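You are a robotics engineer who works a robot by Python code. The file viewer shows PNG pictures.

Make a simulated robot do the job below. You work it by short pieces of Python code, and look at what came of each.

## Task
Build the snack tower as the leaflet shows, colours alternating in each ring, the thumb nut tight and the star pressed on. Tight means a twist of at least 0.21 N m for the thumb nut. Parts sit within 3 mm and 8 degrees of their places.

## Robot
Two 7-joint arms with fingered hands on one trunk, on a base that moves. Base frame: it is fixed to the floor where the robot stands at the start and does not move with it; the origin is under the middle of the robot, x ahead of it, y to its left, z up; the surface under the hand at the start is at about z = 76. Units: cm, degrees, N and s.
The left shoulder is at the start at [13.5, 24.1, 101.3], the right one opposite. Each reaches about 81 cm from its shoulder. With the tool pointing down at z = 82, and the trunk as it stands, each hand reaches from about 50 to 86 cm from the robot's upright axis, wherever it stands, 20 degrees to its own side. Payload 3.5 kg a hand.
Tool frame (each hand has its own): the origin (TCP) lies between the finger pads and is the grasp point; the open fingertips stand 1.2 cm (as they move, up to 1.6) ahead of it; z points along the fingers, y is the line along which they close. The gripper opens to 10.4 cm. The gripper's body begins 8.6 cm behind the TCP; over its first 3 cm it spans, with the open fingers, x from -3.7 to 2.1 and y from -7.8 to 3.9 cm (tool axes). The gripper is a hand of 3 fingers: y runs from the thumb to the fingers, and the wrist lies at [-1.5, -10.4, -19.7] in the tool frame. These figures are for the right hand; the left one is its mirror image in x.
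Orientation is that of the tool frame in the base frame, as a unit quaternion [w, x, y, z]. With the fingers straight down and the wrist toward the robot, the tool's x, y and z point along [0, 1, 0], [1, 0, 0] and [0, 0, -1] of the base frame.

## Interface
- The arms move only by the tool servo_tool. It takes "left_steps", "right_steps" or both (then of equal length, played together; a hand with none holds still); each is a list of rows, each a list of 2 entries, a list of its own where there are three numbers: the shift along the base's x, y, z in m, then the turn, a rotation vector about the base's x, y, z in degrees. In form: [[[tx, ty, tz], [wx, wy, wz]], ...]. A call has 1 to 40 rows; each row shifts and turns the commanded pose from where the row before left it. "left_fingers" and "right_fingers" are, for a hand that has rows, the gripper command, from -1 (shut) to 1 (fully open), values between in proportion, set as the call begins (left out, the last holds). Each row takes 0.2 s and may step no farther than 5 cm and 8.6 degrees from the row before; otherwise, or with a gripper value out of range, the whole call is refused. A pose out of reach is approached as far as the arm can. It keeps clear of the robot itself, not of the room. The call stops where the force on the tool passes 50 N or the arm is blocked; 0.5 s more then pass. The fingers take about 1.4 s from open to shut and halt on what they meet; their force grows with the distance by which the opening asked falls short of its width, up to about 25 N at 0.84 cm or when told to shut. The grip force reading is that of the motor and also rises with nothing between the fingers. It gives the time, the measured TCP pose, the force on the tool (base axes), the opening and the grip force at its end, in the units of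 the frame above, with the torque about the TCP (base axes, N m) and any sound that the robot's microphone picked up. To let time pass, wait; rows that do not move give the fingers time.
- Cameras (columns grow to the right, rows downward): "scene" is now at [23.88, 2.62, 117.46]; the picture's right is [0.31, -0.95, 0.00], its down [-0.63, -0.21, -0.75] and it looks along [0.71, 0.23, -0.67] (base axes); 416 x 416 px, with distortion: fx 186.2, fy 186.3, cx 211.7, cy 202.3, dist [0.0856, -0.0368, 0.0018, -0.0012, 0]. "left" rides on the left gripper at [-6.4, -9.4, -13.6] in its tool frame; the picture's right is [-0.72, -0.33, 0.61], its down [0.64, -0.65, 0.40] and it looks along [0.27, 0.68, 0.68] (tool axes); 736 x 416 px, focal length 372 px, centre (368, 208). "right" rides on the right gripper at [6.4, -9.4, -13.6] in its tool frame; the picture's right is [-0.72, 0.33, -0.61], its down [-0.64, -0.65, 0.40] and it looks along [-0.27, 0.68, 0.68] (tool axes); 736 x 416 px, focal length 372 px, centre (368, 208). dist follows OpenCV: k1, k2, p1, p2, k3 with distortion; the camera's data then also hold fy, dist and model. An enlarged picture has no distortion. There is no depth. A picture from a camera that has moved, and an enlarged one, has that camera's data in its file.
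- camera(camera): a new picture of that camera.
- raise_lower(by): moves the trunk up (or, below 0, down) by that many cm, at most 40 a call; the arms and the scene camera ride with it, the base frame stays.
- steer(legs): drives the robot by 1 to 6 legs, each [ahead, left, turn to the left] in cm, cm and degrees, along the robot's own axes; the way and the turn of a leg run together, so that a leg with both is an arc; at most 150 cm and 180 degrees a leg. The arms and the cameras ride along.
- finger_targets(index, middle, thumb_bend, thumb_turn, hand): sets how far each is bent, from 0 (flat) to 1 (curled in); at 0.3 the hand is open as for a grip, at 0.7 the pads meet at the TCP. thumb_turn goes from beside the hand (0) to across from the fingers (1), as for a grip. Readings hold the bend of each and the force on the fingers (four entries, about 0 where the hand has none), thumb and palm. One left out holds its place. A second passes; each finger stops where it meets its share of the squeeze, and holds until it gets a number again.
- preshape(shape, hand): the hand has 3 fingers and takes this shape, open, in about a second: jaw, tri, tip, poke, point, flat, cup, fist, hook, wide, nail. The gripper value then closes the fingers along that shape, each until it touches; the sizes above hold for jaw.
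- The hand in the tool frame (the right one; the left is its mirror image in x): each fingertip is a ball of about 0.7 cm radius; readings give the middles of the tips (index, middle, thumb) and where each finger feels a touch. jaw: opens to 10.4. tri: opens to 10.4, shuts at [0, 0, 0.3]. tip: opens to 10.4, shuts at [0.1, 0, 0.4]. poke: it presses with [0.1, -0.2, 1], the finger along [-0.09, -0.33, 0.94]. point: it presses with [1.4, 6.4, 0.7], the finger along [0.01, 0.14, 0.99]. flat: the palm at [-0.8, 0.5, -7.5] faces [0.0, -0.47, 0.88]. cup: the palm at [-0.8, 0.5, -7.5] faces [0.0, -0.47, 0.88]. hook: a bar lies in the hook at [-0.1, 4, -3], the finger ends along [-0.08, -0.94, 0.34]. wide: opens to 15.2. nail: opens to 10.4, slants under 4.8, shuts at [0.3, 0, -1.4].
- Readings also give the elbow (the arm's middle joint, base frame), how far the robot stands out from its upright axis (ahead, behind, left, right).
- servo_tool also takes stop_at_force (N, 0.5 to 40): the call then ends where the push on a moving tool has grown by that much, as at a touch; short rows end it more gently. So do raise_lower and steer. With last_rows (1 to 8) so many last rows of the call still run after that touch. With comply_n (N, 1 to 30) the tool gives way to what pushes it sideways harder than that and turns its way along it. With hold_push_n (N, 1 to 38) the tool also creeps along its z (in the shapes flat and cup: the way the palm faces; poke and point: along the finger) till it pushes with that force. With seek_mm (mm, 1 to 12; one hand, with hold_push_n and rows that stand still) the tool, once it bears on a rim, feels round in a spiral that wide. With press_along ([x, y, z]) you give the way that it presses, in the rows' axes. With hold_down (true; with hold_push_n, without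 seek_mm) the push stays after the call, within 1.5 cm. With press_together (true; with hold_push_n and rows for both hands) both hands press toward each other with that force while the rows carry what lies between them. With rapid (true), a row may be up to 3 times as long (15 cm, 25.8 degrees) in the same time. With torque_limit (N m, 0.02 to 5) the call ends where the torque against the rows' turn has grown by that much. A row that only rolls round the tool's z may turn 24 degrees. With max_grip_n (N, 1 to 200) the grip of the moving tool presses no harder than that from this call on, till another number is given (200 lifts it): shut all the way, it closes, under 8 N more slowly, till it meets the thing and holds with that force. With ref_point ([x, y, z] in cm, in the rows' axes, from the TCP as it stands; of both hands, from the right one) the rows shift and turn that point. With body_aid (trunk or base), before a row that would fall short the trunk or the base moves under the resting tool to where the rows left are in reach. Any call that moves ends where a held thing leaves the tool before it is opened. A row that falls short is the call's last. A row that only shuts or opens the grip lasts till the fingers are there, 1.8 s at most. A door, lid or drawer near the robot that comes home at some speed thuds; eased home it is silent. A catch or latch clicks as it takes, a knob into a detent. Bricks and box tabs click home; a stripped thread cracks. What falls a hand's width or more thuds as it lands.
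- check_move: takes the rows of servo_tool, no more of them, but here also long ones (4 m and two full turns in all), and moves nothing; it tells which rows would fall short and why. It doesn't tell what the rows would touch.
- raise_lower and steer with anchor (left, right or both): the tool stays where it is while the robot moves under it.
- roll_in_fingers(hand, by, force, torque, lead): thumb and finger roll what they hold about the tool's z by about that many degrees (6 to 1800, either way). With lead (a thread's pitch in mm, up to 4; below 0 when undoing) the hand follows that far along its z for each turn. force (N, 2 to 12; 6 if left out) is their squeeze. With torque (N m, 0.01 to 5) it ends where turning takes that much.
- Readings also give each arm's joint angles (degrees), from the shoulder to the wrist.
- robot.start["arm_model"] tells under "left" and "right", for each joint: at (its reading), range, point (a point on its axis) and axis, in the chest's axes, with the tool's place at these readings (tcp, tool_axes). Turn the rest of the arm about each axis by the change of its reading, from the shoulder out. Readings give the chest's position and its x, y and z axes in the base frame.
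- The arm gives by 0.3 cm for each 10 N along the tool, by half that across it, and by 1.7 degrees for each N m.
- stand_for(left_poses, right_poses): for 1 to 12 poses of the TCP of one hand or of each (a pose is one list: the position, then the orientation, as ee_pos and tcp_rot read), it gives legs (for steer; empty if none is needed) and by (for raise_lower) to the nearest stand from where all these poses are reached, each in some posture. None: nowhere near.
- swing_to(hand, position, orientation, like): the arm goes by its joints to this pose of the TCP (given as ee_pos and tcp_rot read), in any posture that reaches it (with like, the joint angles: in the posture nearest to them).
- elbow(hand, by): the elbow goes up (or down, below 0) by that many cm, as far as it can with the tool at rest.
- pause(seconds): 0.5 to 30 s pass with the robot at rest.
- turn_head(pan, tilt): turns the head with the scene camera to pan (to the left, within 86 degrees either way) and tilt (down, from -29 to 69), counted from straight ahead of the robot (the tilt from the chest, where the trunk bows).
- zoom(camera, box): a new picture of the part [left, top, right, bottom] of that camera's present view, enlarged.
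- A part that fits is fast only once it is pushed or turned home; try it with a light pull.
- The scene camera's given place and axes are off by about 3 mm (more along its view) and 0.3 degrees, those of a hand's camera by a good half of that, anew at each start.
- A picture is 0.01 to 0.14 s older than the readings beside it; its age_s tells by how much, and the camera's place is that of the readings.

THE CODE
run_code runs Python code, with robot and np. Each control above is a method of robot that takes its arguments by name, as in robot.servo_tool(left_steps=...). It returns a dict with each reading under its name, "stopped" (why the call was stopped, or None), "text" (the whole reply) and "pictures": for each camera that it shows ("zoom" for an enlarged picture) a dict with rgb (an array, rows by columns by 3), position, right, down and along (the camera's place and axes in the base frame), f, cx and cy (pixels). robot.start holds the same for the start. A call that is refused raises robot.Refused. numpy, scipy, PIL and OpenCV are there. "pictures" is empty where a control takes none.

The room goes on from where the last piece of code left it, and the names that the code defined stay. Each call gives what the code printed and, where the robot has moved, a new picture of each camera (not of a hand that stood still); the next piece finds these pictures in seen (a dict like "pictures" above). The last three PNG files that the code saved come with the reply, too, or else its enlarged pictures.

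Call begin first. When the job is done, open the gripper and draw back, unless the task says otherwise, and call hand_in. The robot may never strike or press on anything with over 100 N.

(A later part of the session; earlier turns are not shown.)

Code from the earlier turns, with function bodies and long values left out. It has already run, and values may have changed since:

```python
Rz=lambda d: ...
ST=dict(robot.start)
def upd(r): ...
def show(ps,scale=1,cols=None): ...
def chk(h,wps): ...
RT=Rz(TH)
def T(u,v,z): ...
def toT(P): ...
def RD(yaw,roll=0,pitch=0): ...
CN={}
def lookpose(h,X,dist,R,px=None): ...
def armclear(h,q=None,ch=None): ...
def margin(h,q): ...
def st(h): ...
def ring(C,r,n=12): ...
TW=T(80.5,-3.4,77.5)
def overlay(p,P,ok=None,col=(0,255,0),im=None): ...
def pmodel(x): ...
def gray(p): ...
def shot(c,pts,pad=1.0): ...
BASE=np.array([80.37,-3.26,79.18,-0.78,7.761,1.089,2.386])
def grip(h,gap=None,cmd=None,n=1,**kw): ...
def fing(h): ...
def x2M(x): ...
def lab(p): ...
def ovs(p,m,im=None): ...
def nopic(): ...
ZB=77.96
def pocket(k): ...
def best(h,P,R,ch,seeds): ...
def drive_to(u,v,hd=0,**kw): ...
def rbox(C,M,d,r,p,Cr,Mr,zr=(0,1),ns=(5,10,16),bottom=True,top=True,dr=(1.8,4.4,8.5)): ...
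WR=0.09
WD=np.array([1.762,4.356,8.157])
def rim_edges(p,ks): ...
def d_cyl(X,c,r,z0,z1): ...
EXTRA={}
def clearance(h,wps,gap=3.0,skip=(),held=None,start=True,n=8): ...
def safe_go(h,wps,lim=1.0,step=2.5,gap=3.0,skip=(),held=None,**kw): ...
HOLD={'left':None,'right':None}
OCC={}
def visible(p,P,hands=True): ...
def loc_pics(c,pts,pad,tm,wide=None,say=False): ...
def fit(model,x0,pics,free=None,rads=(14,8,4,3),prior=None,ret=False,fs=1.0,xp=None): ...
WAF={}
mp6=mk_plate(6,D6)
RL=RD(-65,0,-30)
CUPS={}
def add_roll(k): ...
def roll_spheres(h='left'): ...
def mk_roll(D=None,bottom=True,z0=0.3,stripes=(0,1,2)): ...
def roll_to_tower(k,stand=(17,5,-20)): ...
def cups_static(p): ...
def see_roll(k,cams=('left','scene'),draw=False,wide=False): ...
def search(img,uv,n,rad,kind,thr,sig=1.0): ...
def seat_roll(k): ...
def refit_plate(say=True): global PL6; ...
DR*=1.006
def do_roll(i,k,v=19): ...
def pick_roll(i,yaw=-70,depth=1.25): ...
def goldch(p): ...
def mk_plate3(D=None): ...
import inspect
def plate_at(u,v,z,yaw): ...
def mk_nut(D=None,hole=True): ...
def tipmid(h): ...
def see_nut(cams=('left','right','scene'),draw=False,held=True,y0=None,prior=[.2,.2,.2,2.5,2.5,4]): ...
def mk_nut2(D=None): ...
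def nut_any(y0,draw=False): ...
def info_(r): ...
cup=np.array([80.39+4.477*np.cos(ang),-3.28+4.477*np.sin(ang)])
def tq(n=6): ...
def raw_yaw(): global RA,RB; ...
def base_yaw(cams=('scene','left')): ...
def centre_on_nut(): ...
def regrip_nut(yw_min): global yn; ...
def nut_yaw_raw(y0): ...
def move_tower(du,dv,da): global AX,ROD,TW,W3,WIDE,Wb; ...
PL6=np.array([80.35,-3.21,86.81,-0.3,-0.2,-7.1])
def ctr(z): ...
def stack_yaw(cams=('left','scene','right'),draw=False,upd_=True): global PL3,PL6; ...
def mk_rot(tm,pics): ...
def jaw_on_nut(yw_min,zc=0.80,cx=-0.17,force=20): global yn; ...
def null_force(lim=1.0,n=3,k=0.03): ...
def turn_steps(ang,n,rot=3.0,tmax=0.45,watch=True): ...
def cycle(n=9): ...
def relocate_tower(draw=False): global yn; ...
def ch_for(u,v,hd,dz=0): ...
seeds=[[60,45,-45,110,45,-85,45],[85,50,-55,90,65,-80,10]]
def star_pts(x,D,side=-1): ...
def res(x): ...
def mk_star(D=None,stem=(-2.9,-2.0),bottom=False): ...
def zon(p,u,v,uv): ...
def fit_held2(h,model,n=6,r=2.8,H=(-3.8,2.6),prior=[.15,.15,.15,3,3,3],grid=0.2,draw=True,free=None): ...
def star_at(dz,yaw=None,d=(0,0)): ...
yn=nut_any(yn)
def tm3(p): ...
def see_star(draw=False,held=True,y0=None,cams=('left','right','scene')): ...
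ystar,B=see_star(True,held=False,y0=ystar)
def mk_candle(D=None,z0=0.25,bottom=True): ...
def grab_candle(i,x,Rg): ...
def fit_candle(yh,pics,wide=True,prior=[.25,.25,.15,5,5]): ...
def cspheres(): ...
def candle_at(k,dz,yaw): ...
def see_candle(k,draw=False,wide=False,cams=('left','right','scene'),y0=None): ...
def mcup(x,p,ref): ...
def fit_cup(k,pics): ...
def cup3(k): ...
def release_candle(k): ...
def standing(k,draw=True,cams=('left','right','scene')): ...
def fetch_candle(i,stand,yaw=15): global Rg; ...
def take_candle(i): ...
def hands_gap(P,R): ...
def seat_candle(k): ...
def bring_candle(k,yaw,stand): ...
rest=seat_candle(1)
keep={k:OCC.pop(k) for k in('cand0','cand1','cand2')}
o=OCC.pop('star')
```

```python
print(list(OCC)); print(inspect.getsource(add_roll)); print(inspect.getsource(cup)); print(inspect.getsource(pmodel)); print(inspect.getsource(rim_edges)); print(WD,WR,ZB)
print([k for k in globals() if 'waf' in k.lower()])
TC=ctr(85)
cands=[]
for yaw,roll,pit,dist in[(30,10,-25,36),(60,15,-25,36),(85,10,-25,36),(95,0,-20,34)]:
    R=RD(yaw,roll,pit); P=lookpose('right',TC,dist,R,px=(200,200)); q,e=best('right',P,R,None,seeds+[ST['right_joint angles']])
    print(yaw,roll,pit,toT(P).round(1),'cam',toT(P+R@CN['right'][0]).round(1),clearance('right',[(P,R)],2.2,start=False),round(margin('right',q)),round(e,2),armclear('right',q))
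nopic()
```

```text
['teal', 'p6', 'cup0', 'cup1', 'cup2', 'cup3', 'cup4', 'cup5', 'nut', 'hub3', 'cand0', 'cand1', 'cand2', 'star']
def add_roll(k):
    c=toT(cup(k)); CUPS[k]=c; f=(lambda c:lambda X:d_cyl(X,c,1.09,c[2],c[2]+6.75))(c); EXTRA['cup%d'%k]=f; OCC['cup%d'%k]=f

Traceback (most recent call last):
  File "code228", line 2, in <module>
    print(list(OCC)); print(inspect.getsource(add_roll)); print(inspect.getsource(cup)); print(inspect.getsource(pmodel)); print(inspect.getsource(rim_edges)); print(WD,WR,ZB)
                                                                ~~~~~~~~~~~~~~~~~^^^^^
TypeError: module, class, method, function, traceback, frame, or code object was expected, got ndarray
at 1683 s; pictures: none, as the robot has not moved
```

```python
def cup6(k):
    a=np.radians(PL6[5]+60*k); return np.array([PL6[0]+5.17*np.cos(a),PL6[1]+5.17*np.sin(a),PL6[2]+0.28])
print(CUPS,PL6,[cup6(k) for k in range(6)])
for k in range(6):
    f=(lambda c:lambda X:d_cyl(X,c,1.09,c[2],c[2]+6.75))(cup6(k)); EXTRA['cup%d'%k]=f; OCC['cup%d'%k]=f
OCC['p3']=lambda X:d_cyl(X,BASE,5.7,94.4,94.85)
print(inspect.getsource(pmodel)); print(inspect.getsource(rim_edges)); print(WD,WR,ZB)
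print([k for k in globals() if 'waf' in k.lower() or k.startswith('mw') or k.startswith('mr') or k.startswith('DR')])
TC=ctr(85)
for yaw,roll,pit,dist in[(30,10,-25,36),(60,15,-25,36),(85,10,-25,36),(95,0,-20,34)]:
    R=RD(yaw,roll,pit); P=lookpose('right',TC,dist,R,px=(200,200)); q,e=best('right',P,R,None,seeds+[ST['right_joint angles']])
    print(yaw,roll,pit,toT(P).round(1),'cam',toT(P+R@CN['right'][0]).round(1),clearance('right',[(P,R)],2.2,start=False),round(margin('right',q)),round(e,2),armclear('right',q))
nopic()
```

```text
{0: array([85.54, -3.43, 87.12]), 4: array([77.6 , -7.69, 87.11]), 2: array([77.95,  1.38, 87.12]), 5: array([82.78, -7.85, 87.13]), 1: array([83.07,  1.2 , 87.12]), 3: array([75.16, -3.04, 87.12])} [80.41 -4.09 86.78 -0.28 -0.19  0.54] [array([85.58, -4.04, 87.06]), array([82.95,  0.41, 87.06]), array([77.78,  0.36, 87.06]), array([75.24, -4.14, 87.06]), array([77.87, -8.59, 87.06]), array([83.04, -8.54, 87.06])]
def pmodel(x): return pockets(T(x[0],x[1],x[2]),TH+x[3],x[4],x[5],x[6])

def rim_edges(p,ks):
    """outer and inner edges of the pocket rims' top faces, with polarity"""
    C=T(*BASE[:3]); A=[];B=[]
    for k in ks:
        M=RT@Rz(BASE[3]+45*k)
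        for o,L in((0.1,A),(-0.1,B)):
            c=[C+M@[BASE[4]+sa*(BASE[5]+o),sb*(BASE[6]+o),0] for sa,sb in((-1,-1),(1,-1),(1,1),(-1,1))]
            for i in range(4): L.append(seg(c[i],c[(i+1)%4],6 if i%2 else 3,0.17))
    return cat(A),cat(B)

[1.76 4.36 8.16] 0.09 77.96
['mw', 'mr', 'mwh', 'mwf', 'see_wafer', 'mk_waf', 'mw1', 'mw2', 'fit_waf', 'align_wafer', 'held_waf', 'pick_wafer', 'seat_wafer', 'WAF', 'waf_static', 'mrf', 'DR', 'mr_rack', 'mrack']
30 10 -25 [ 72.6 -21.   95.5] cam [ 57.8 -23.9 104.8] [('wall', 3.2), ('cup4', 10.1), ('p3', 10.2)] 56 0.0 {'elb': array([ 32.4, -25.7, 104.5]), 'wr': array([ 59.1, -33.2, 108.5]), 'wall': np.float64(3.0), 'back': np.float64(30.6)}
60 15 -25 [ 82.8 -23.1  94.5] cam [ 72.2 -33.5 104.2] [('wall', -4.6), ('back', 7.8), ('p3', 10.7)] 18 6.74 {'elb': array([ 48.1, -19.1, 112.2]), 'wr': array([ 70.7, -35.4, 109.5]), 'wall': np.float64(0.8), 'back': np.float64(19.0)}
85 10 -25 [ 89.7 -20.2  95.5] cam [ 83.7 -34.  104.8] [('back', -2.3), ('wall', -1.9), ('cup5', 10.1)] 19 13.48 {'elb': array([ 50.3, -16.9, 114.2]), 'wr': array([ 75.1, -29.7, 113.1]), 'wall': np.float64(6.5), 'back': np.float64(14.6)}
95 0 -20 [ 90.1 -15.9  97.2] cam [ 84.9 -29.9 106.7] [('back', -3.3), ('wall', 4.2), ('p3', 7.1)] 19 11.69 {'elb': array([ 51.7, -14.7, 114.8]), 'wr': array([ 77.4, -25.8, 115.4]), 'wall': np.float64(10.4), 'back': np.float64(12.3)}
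at 1683 s; pictures: v246.png
```

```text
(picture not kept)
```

```python
V1=(T(75,-19,101),RD(55,0,-8)); V2=(T(84,-19,98),RD(75,0,0))
for V in(V1,V2):
    q,e=best('right',*V,None,[ST['right_joint angles']]); print(clearance('right',[V],2.2,start=False),round(margin('right',q)),round(e,2),armclear('right',q))
Wv=[(T(74,-16,110),RD(60)),V1,V2]; print(clearance('right',Wv,2.2),chk('right',Wv)['text'][:150])
nopic()
```

```text
[('wall', 5.9), ('p3', 9.2), ('cup4', 9.7)] 25 0.0 {'elb': array([ 43.2, -23.1, 110.4]), 'wr': array([ 68.7, -30.6, 119.1]), 'wall': np.float64(5.6), 'back': np.float64(21.0)}
[('cand2', 6.2), ('back', 6.9), ('wall', 7.0)] 19 4.25 {'elb': array([ 51.7, -15.1, 116.7]), 'wr': array([ 77.2, -26.7, 118.4]), 'wall': np.float64(9.5), 'back': np.float64(12.5)}
[('topstar', 5.0), ('wall', 5.9), ('cand2', 6.2)] right hand would fall short: row 3 (row 3: the arm is stretched; short by 5.0 cm and 11.0 degrees; no clear posture reaches the last pose from here; i
at 1683 s; pictures: scene, v247.png
```

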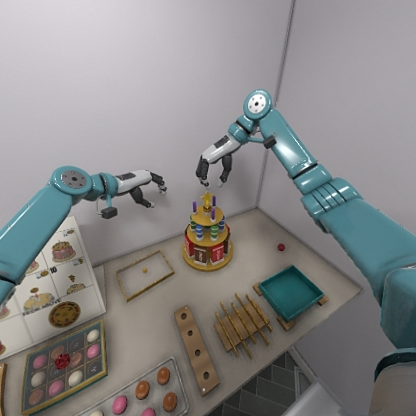

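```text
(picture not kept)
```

```python
r=safe_go('right',[(T(74,-16,110),RD(60)),V1],lim=3,step=2.0,gap=2.2); st('right')
def tmfin(p):
    L=tm3(p)+mp6(PL6,p,PL6)[:2]
    d=np.linalg.norm(p['position']-TW); wpx=0.2*p['f']/d
    if wpx<4.5: L.append((*pmodel(BASE),gray,('ridge',max(1.3,0.5*wpx)),3))
    else:
        A,B=rim_edges(p,range(8)); L+=[(*A,gray,'pos',2),(*B,gray,'neg',2)]
    out=[]
    for P,Tn,a,b,c in L:
        v=visible(p,P+0.35*(p['position']-P)/np.linalg.norm(p['position']-P,axis=1)[:,None])
        if v.any(): out.append((P[v],Tn[v],a,b,c))
    return out
ALL=np.vstack([ring(ctr(77.5),10),ring(ctr(87),9),ring(ctr(96),5.5)])
FP=[loc_pics(c,np.vstack([ring(ctr(78),9.5),ring(ctr(87),9)]),0.3,tmfin,wide=ALL,say=True) for c in('left','scene','right')]
FR=[loc_pics(c,np.vstack([ring(ctr(87),7.8),ring(ctr(95),6.3)]),0.3,tmfin,wide=ALL) for c in('left','scene','right')]
def cull2(model,x0,pics):
    V={id(p):[visible(p,l[0]+0.45*(p['position']-l[0])/np.linalg.norm(p['position']-l[0],axis=1)[:,None]) for l in model(x0,p,x0)] for p in pics}
    def m(x,p,ref): return [(l[0][v],l[1][v])+tuple(l[2:]) for l,v in zip(model(x,p,x0),V[id(p)]) if v.any()]
    return m
def mwf_(x,p,ref):
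    C,M=x2M(x); Cr,Mr=x2M(ref); return [(*rbox(C,M,WD,WR,p,Cr,Mr,zr=(0.22,1),ns=(4,8,10),bottom=False),lab,'edge',1.5)]
WF={}
for k in range(8):
    x0=WAF[k].copy(); m=cull2(mwf_,x0,FP); y,info=fit(m,x0,FP,rads=(8,5,3),prior=[.15,.15,.1,2,2,2]); WF[k]=y
    pc,pa=pocket(k); print('wafer',k,'off',(y[:3]-toT(pc)),'tilt',y[3:5],'yaw',round((y[5]-pa+90)%180-90,1),info)
RF={}; mro=mk_roll(DR,bottom=False,z0=1.5)
for k in range(6):
    x0=np.r_[cup6(k),0,0]; x0[2]+=0.08; m=cull2(mro,x0,FR); y,info=fit(m,x0,FR,rads=(8,5,3),prior=[.15,.15,.15,2,2]); RF[k]=y
    print('roll',k,'off',y[:3]-cup6(k),'tilt',y[3:],info)
def draw_all(p,w=True):
    P=[l[0] for k in (WF if w else RF) for l in (cull2(mwf_,WF[k],[p])(WF[k],p,None) if w else cull2(mro,RF[k],[p])(RF[k],p,None))]
    return overlay(p,np.vstack(P),im=ovs(p,tmfin))
show([draw_all(p) for p in FP]+[draw_all(p,False) for p in FR],1.25,cols=2); nopic()
```

```text
right T [ 74.97 -19.21 101.17] rv [ 3.7 -7.4 54.5] F [0.1, -0.2, 0.6] gap 2.02 grip 0.0 q [ 63  55 -21  62  92 -90 -58] elb [ 42.9 -23.4 110.5] wr [ 68.5 -30.7 119.2]
  left [ 0.05 -0.01  0.13 -0.02 -0.03 -0.11] {'n': 391, 'inl': 364, 'med': 0.29}
  scene [ 0.16 -0.    0.17 -0.09 -0.03  0.1 ] {'n': 418, 'inl': 394, 'med': 0.34}
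  right [ 0.    0.13  0.17  0.05 -0.01  0.04] {'n': 415, 'inl': 358, 'med': 0.47}
wafer 0 off [ 0.04 -0.1   0.18] tilt [-0.95 -0.72] yaw -0.2 {'n': 17, 'inl': 17, 'med': 0.18}
wafer 1 off [-0.14 -0.11  0.19] tilt [-0.6   0.81] yaw -2.2 {'n': 30, 'inl': 25, 'med': 0.45}
wafer 2 off [-0.03  0.02  0.18] tilt [ 0.42 -0.18] yaw -0.2 {'n': 46, 'inl': 42, 'med': 0.13}
wafer 3 off [ 0.   -0.1   0.17] tilt [-0.27 -0.12] yaw 0.9 {'n': 50, 'inl': 42, 'med': 0.33}
wafer 4 off [0.07 0.08 0.19] tilt [-0.15  0.18] yaw -0.6 {'n': 48, 'inl': 47, 'med': 0.17}
wafer 5 off [0.06 0.03 0.18] tilt [-0.04  0.1 ] yaw -0.2 {'n': 47, 'inl': 44, 'med': 0.26}
wafer 6 off [-0.02  0.05  0.15] tilt [ 0.43 -0.21] yaw 0.3 {'n': 37, 'inl': 36, 'med': 0.09}
wafer 7 off [0.01 0.08 0.14] tilt [-0.02 -0.17] yaw 0.6 {'n': 20, 'inl': 20, 'med': 0.1}
roll 0 off [-0.22 -0.17  0.14] tilt [-1.52  2.82] {'n': 17, 'inl': 13, 'med': 0.65}
roll 1 off [ 0.01 -0.06  0.1 ] tilt [ 0.28 -0.08] {'n': 121, 'inl': 117, 'med': 0.25}
roll 2 off [ 0.01 -0.01  0.15] tilt [ 0.14 -0.03] {'n': 154, 'inl': 142, 'med': 0.28}
roll 3 off [-0.01 -0.01  0.13] tilt [0.35 0.1 ] {'n': 211, 'inl': 203, 'med': 0.41}
roll 4 off [ 0.02 -0.05  0.11] tilt [-0.03 -0.07] {'n': 134, 'inl': 126, 'med': 0.21}
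roll 5 off [ 0.01 -0.    0.08] tilt [-0.02 -0.38] {'n': 64, 'inl': 60, 'med': 0.23}
at 1686 s; pictures: scene, right, v248.png, v249.png
```

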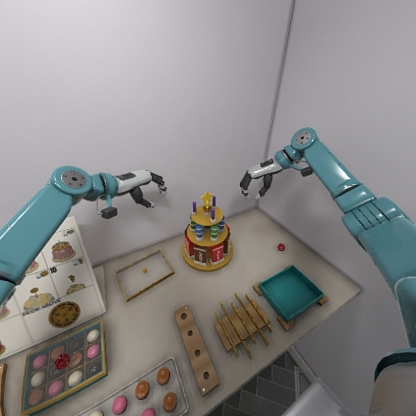

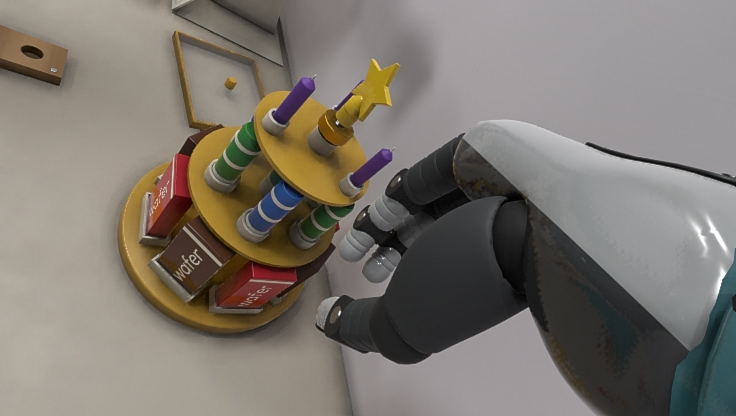

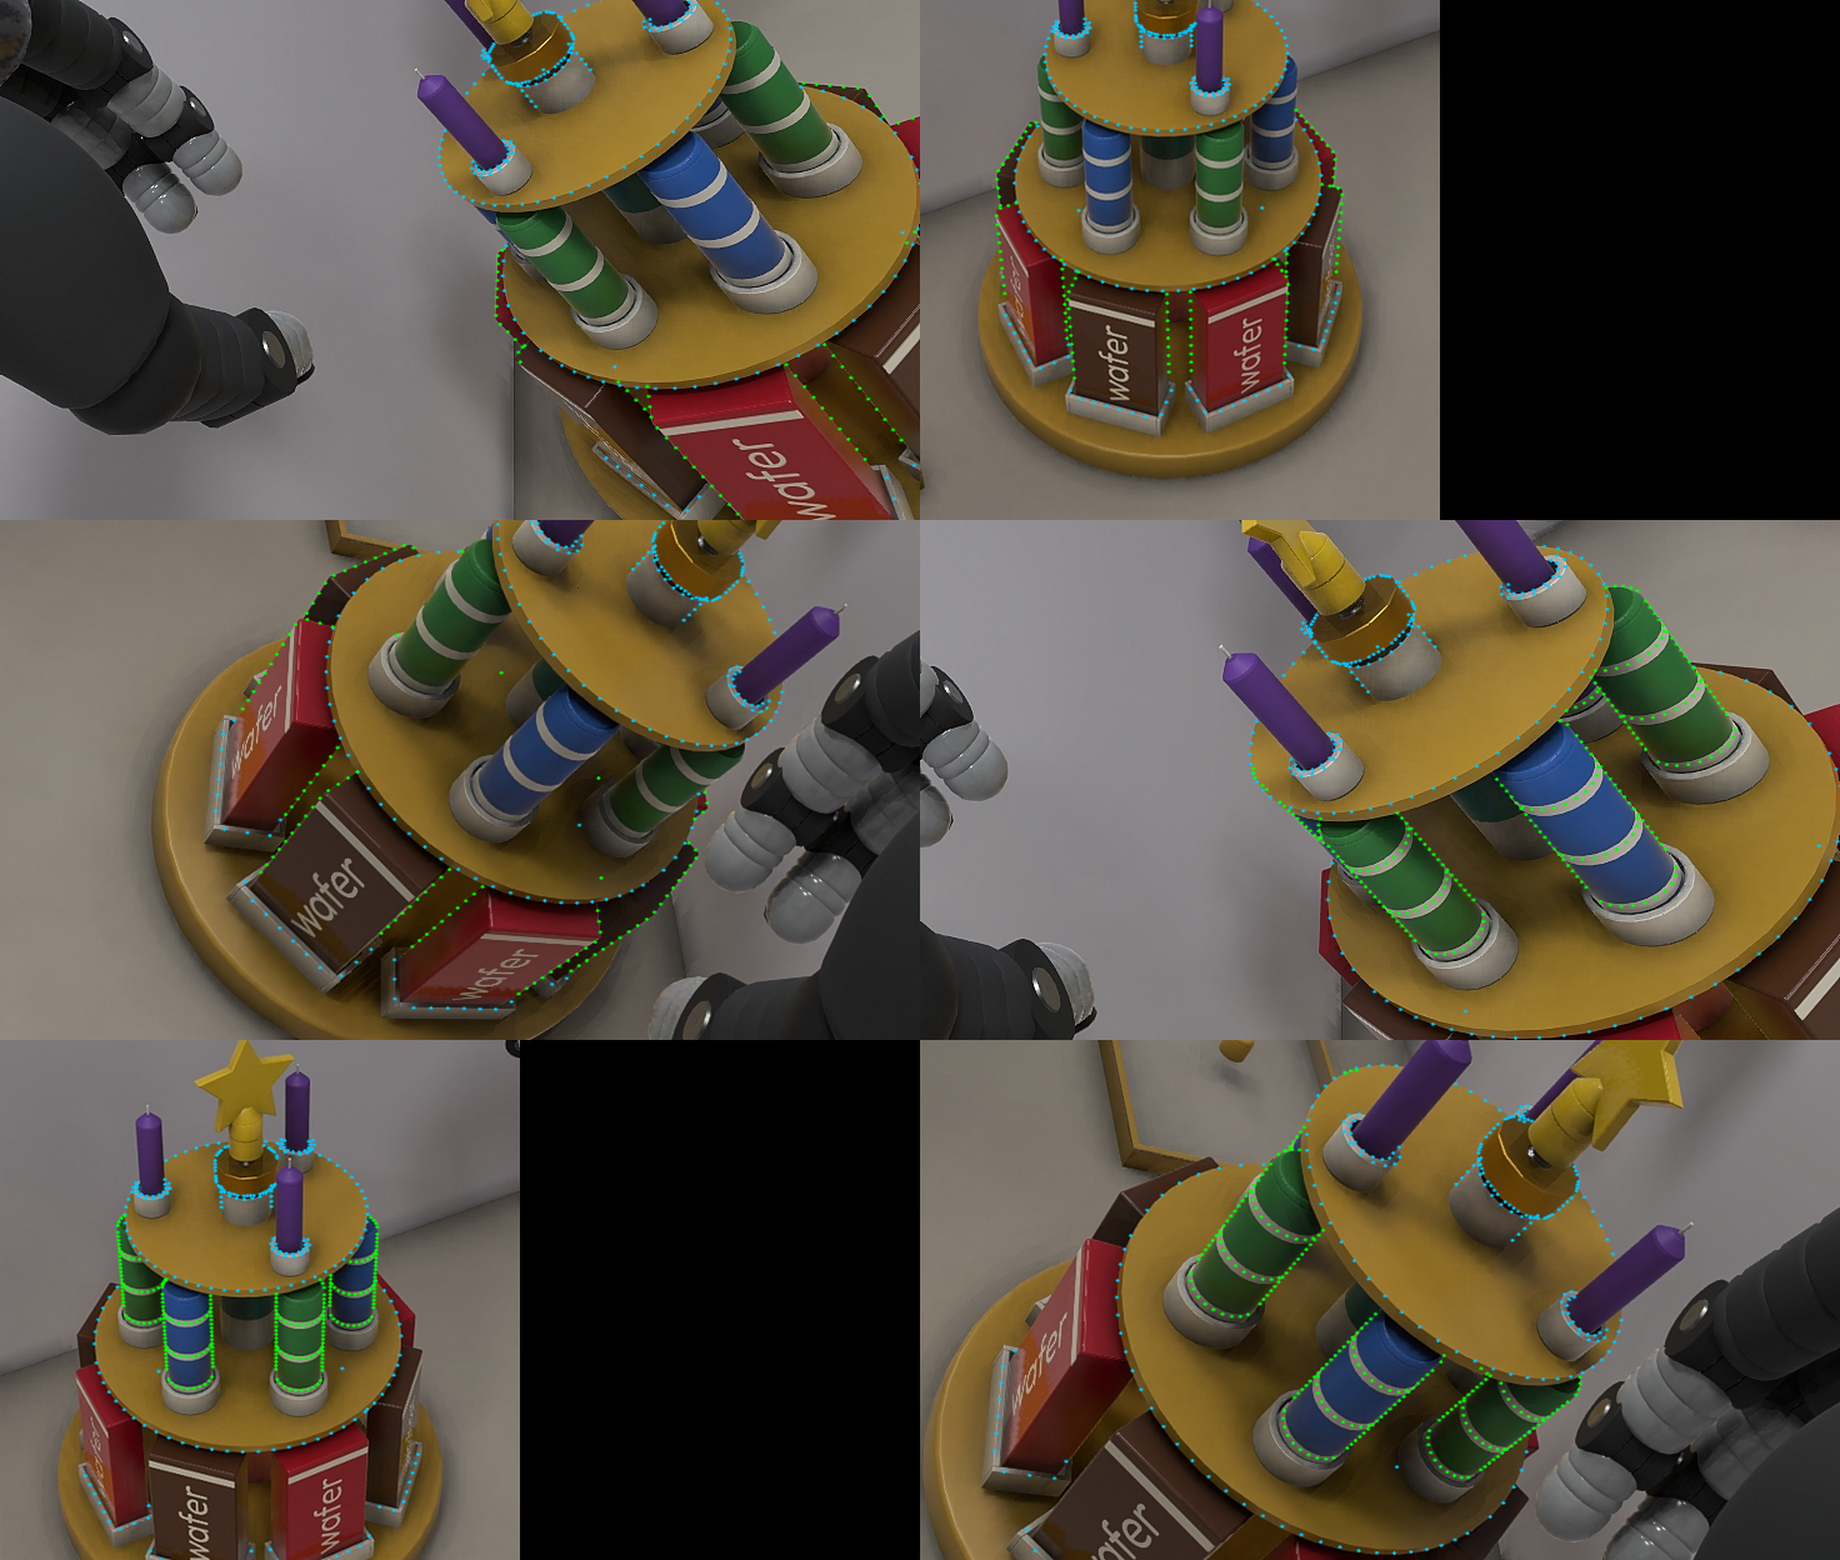

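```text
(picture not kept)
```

```python
r=safe_go('right',[(T(68,-14,108),RD(40)),(T(62,-6,110),RD(15))],lim=3,step=2.0,gap=2.2)
opts=[]
for P,R in[(T(86,13,98),RD(-90,0,-20)),(T(85,13,99),RD(-85,-10,-20)),(T(86,13,101),RD(-80,-10,-20)),(T(86,12,100),RD(-75,-10,-25)),(T(85,14,96),RD(-90,-5,-30))]:
    t=chk('left',[(P,R)])['text']; c=clearance('left',[(P,R)],3.5); q,e=best('left',P,R,None,[ST['left_joint angles']])
    cam_=P+R@CN['left'][0]; Rc=R@CN['left'][1]; d=Rc.T@(T(*cup6(0))+[0,0,3]-cam_)
    print(toT(P),toT(cam_).round(1),'px',(368+372*d[0]/d[2]).round(),(208+372*d[1]/d[2]).round(),t[:60],c,armclear('left',q))
nopic()
```

```text
[86. 13. 98.] [ 79.6  26.5 107.6] px 418.0 207.0 left hand would fall short: row 1 (row 1: the arm is stretch [('back', 2.2), ('leaflet', 5.4), ('cand0', 8.9)] {'elb': array([ 53.1,  40.5, 113.6]), 'wr': array([ 79.3,  30.6, 112.4]), 'wall': np.float64(66.8), 'back': np.float64(10.4)}
[85. 13. 99.] [ 79.2  26.  109.5] px 417.0 220.0 left hand would fall short: row 1 (row 1: the arm is stretch [('back', 2.1), ('leaflet', 5.7), ('cand0', 9.0)] {'elb': array([ 52.9,  38.6, 116.8]), 'wr': array([ 79.6,  31. , 113. ]), 'wall': np.float64(67.2), 'back': np.float64(10.1)}
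[ 86.  13. 101.] [ 79.1  25.5 111.5] px 449.0 223.0 left hand would fall short: row 1 (row 1: the arm is stretch [('back', 2.6), ('leaflet', 7.6), ('cand0', 9.3)] {'elb': array([ 52.9,  38.3, 117.9]), 'wr': array([ 79.7,  30.9, 114.7]), 'wall': np.float64(67.1), 'back': np.float64(10.0)}
[ 86.  12. 100.] [ 77.6  24.5 109.3] px 471.0 230.0 left hand would fall short: row 1 (row 1: the arm is stretch [('back', 4.6), ('leaflet', 5.6), ('cand0', 8.8)] {'elb': array([ 52.8,  38.2, 116.8]), 'wr': array([ 79.3,  30.5, 112.5]), 'wall': np.float64(66.7), 'back': np.float64(10.4)}
[85. 14. 96.] [ 79.2  28.9 103.6] px 414.0 224.0 left hand would fall short: row 1 (row 1: the arm is stretch [('leaflet', -0.7), ('back', 2.2), ('cand0', 9.1)] {'elb': array([ 52.9,  41.8, 111.4]), 'wr': array([ 79.5,  33.5, 108.1]), 'wall': np.float64(69.7), 'back': np.float64(10.2)}
at 1688 s; pictures: scene, right, v250.png
```

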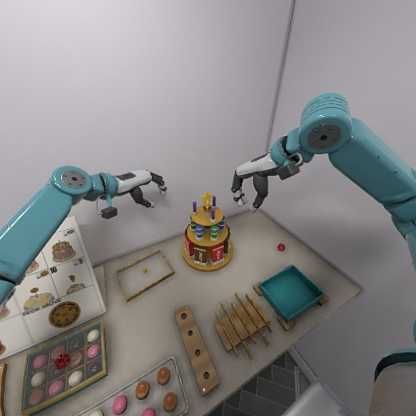

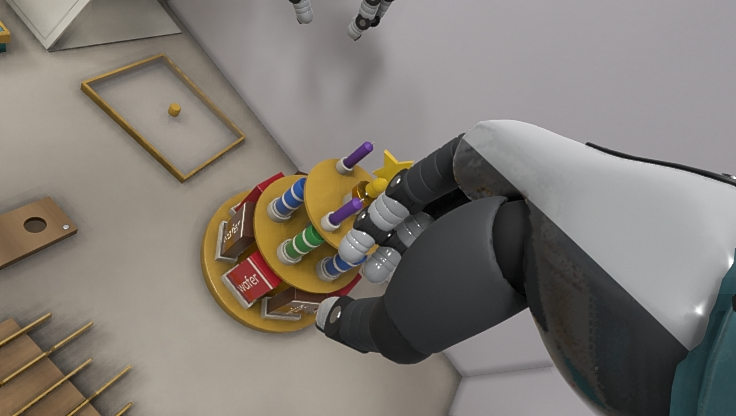

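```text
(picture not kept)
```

```python
off=RL@CN['left'][0]; tgt=T(*cup6(0)); a=np.radians(136)
camp=tgt+RT@np.array([36*np.cos(a),36*np.sin(a),14.5]); Rl=Rz(20)@RL; P=camp-Rl@CN['left'][0]
Rc=Rl@CN['left'][1]; d=Rc.T@(tgt+[0,0,3]-camp); print(toT(P),368+372*d[0]/d[2],208+372*d[1]/d[2])
Wl=[(T(74,16,104),RL),(P,Rl)]; print(clearance('left',Wl,3.5),chk('left',Wl)['text'][:80])
r=safe_go('left',Wl,lim=3,step=2.0,gap=3.5); st('left')
p=loc_pics('left',np.vstack([ring(tgt,2.5),ring(tgt+[0,0,7],2.5)]),0.8,tmfin,wide=ALL,say=True)
o=OCC.pop('cup0'); x0=np.r_[cup6(0),0,0]; x0[2]+=0.1; pics=[p,FR[0],FR[2]]; OCC['cup0']=o
m=cull2(mro,x0,pics); y,info=fit(m,x0,pics,rads=(8,5,3),prior=[.15,.15,.15,2,2]); print('roll 0 off',y[:3]-cup6(0),'tilt',y[3:],info)
show([overlay(p,np.vstack([l[0] for l in m(y,p,None)])),p['rgb']],1.25); nopic()
```

```text
[74.77 14.93 94.48] 453.42579659998523 158.12993069267833
[('back', 8.4), ('cand0', 9.3), ('topstar', 10.8)] every row is in reach
left fingertips at the last pose, as now bent (base frame)
left T [74.7  14.82 94.61] rv [-12.2 -28.3 -44. ] F [-0.1, 0.3, -0.2] gap 3.52 grip 0.2 q [ 52   8 -54  92  26 -46  17] elb [46.5 51.  98.4] wr [ 62.5  29.4 106.3]
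  left [ 0.01 -0.03  0.06 -0.04  0.04  0.01] {'n': 286, 'inl': 247, 'med': 0.5}
roll 0 off [-0.13  0.13  0.2 ] tilt [-0.75 -0.68] {'n': 43, 'inl': 30, 'med': 0.48}
at 1691 s; pictures: scene, left, v251.png, v252.png
```

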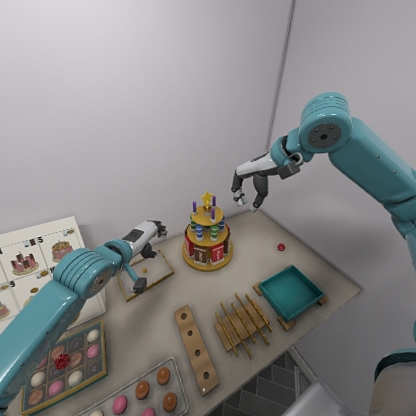

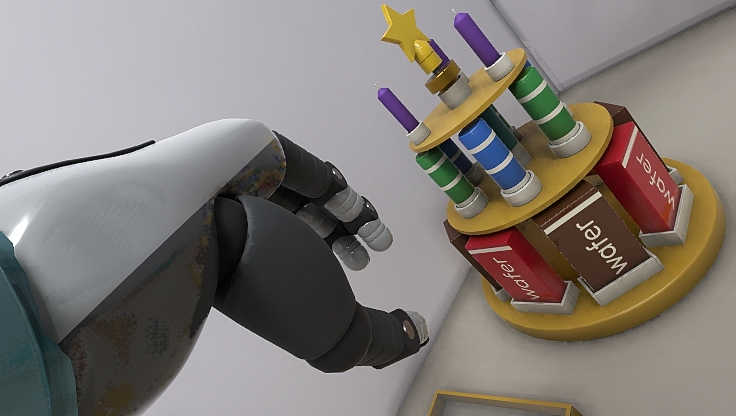

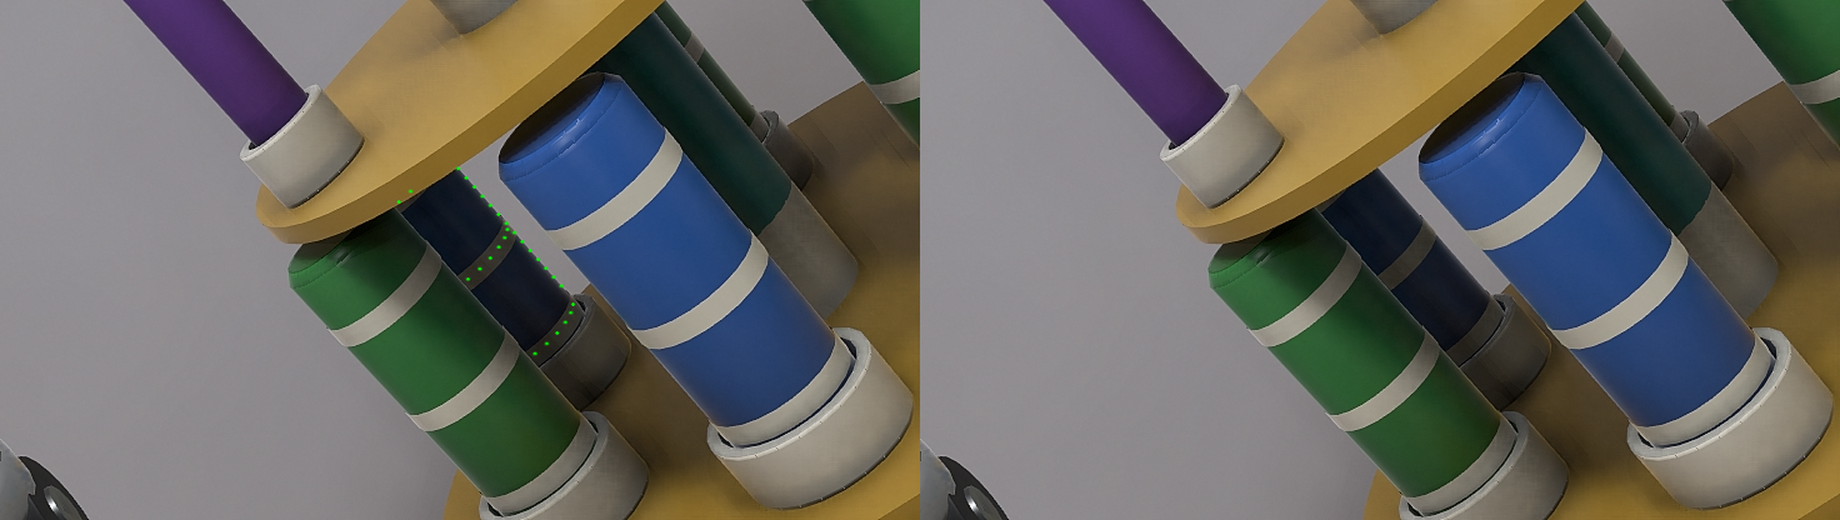

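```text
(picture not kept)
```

```python
y=nut_any(yn); print('nut yaw before',yn[5]%30)
for k in WF: WAF[k]=WF[k]
a,b=stack_yaw(('left','scene'),upd_=False)
r=safe_go('left',[(T(68,26,106),RD(-40,0,-15)),(T(62,42,112),RD(-25))],lim=3,step=2.0,gap=3.5)
r=safe_go('right',[(T(62,-12,112),RD(15))],lim=3,step=2.0,gap=2.2)
drive_to(8,24,2)
grip('left',cmd=1,n=3,max_grip_n=200); grip('right',cmd=1,n=3,max_grip_n=200); st('left'); st('right')
upd(robot.turn_head(pan=-12,tilt=40)); upd(robot.pause(seconds=3))
zf=shot('scene',np.vstack([ring(ctr(76),11),ctr(105)]),1.0); full_=robot.camera(camera='scene')['pictures']['scene']
show([robot.start['pictures']['scene']['rgb'],full_['rgb'],zf['rgb']],1.5,cols=3); nopic()
```

```text
nut [ 0.01 -0.   -2.49] [-0.06 -0.06] 22.929558094732446 {'n': 175, 'inl': 138, 'med': 0.53} gap under collar -0.017
nut yaw before 22.001567060399488
top rel -0.12 [80.45 -4.12 94.48 -0.04  0.01] 202 0.34 | mid rel 1.60 [80.39 -4.09 86.8  -0.34 -0.44] 261 0.58
base now (table) [ 8.42 23.47] 1.6999999999999993
left T [ 52.14  41.8  111.98] rv [  0.5   0.1 -25.1] F [-0.7, 0.2, 0.3] gap 9.7 grip 0.0 q [  83   45  -42  126   74 -101   41] elb [ 36.3  68.5 114.7] wr [ 43.3  47.4 131.6]
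right T [ 52.24 -12.08 112.07] rv [ 0.1 -0.1 15. ] F [0.8, -0.6, 0.7] gap 9.82 grip 0.0 q [ 52  79 -12 121  86 -88  22] elb [ 23.1 -29.4 116.1] wr [ 42.4 -16.3 131.6]
at 1714 s; pictures: scene, right, left, v253.png, v254.png
```

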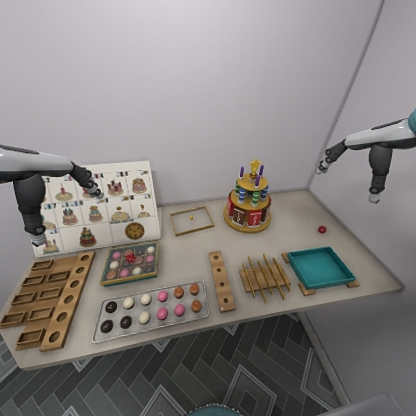

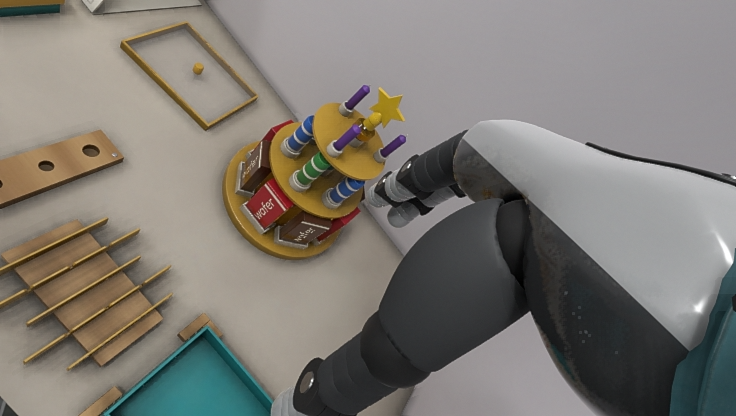

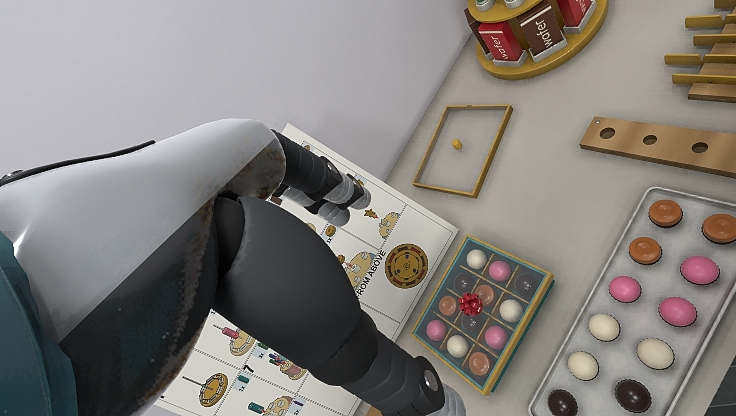

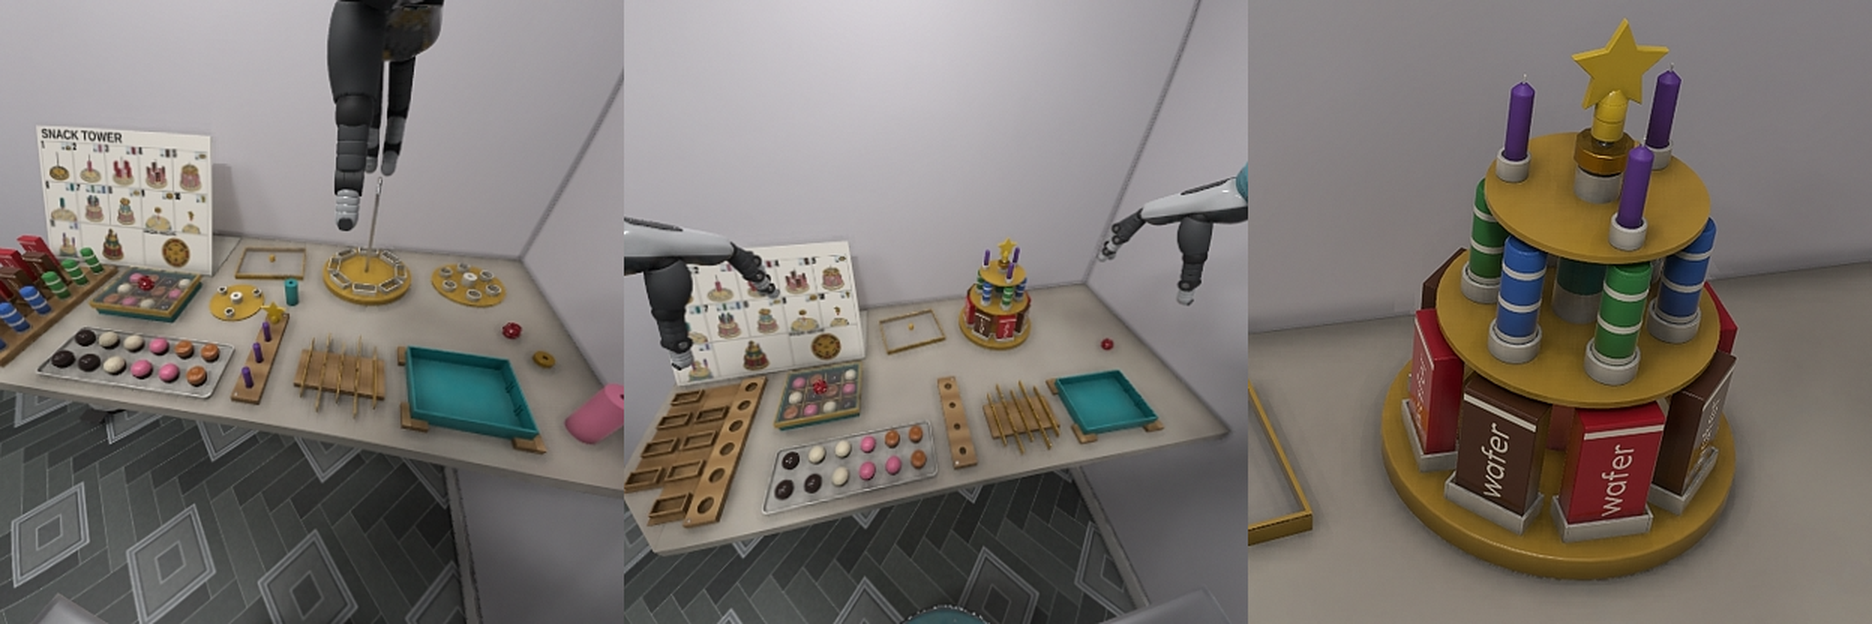

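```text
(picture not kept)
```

Request:
hand_in()

```text
Handed in.
```

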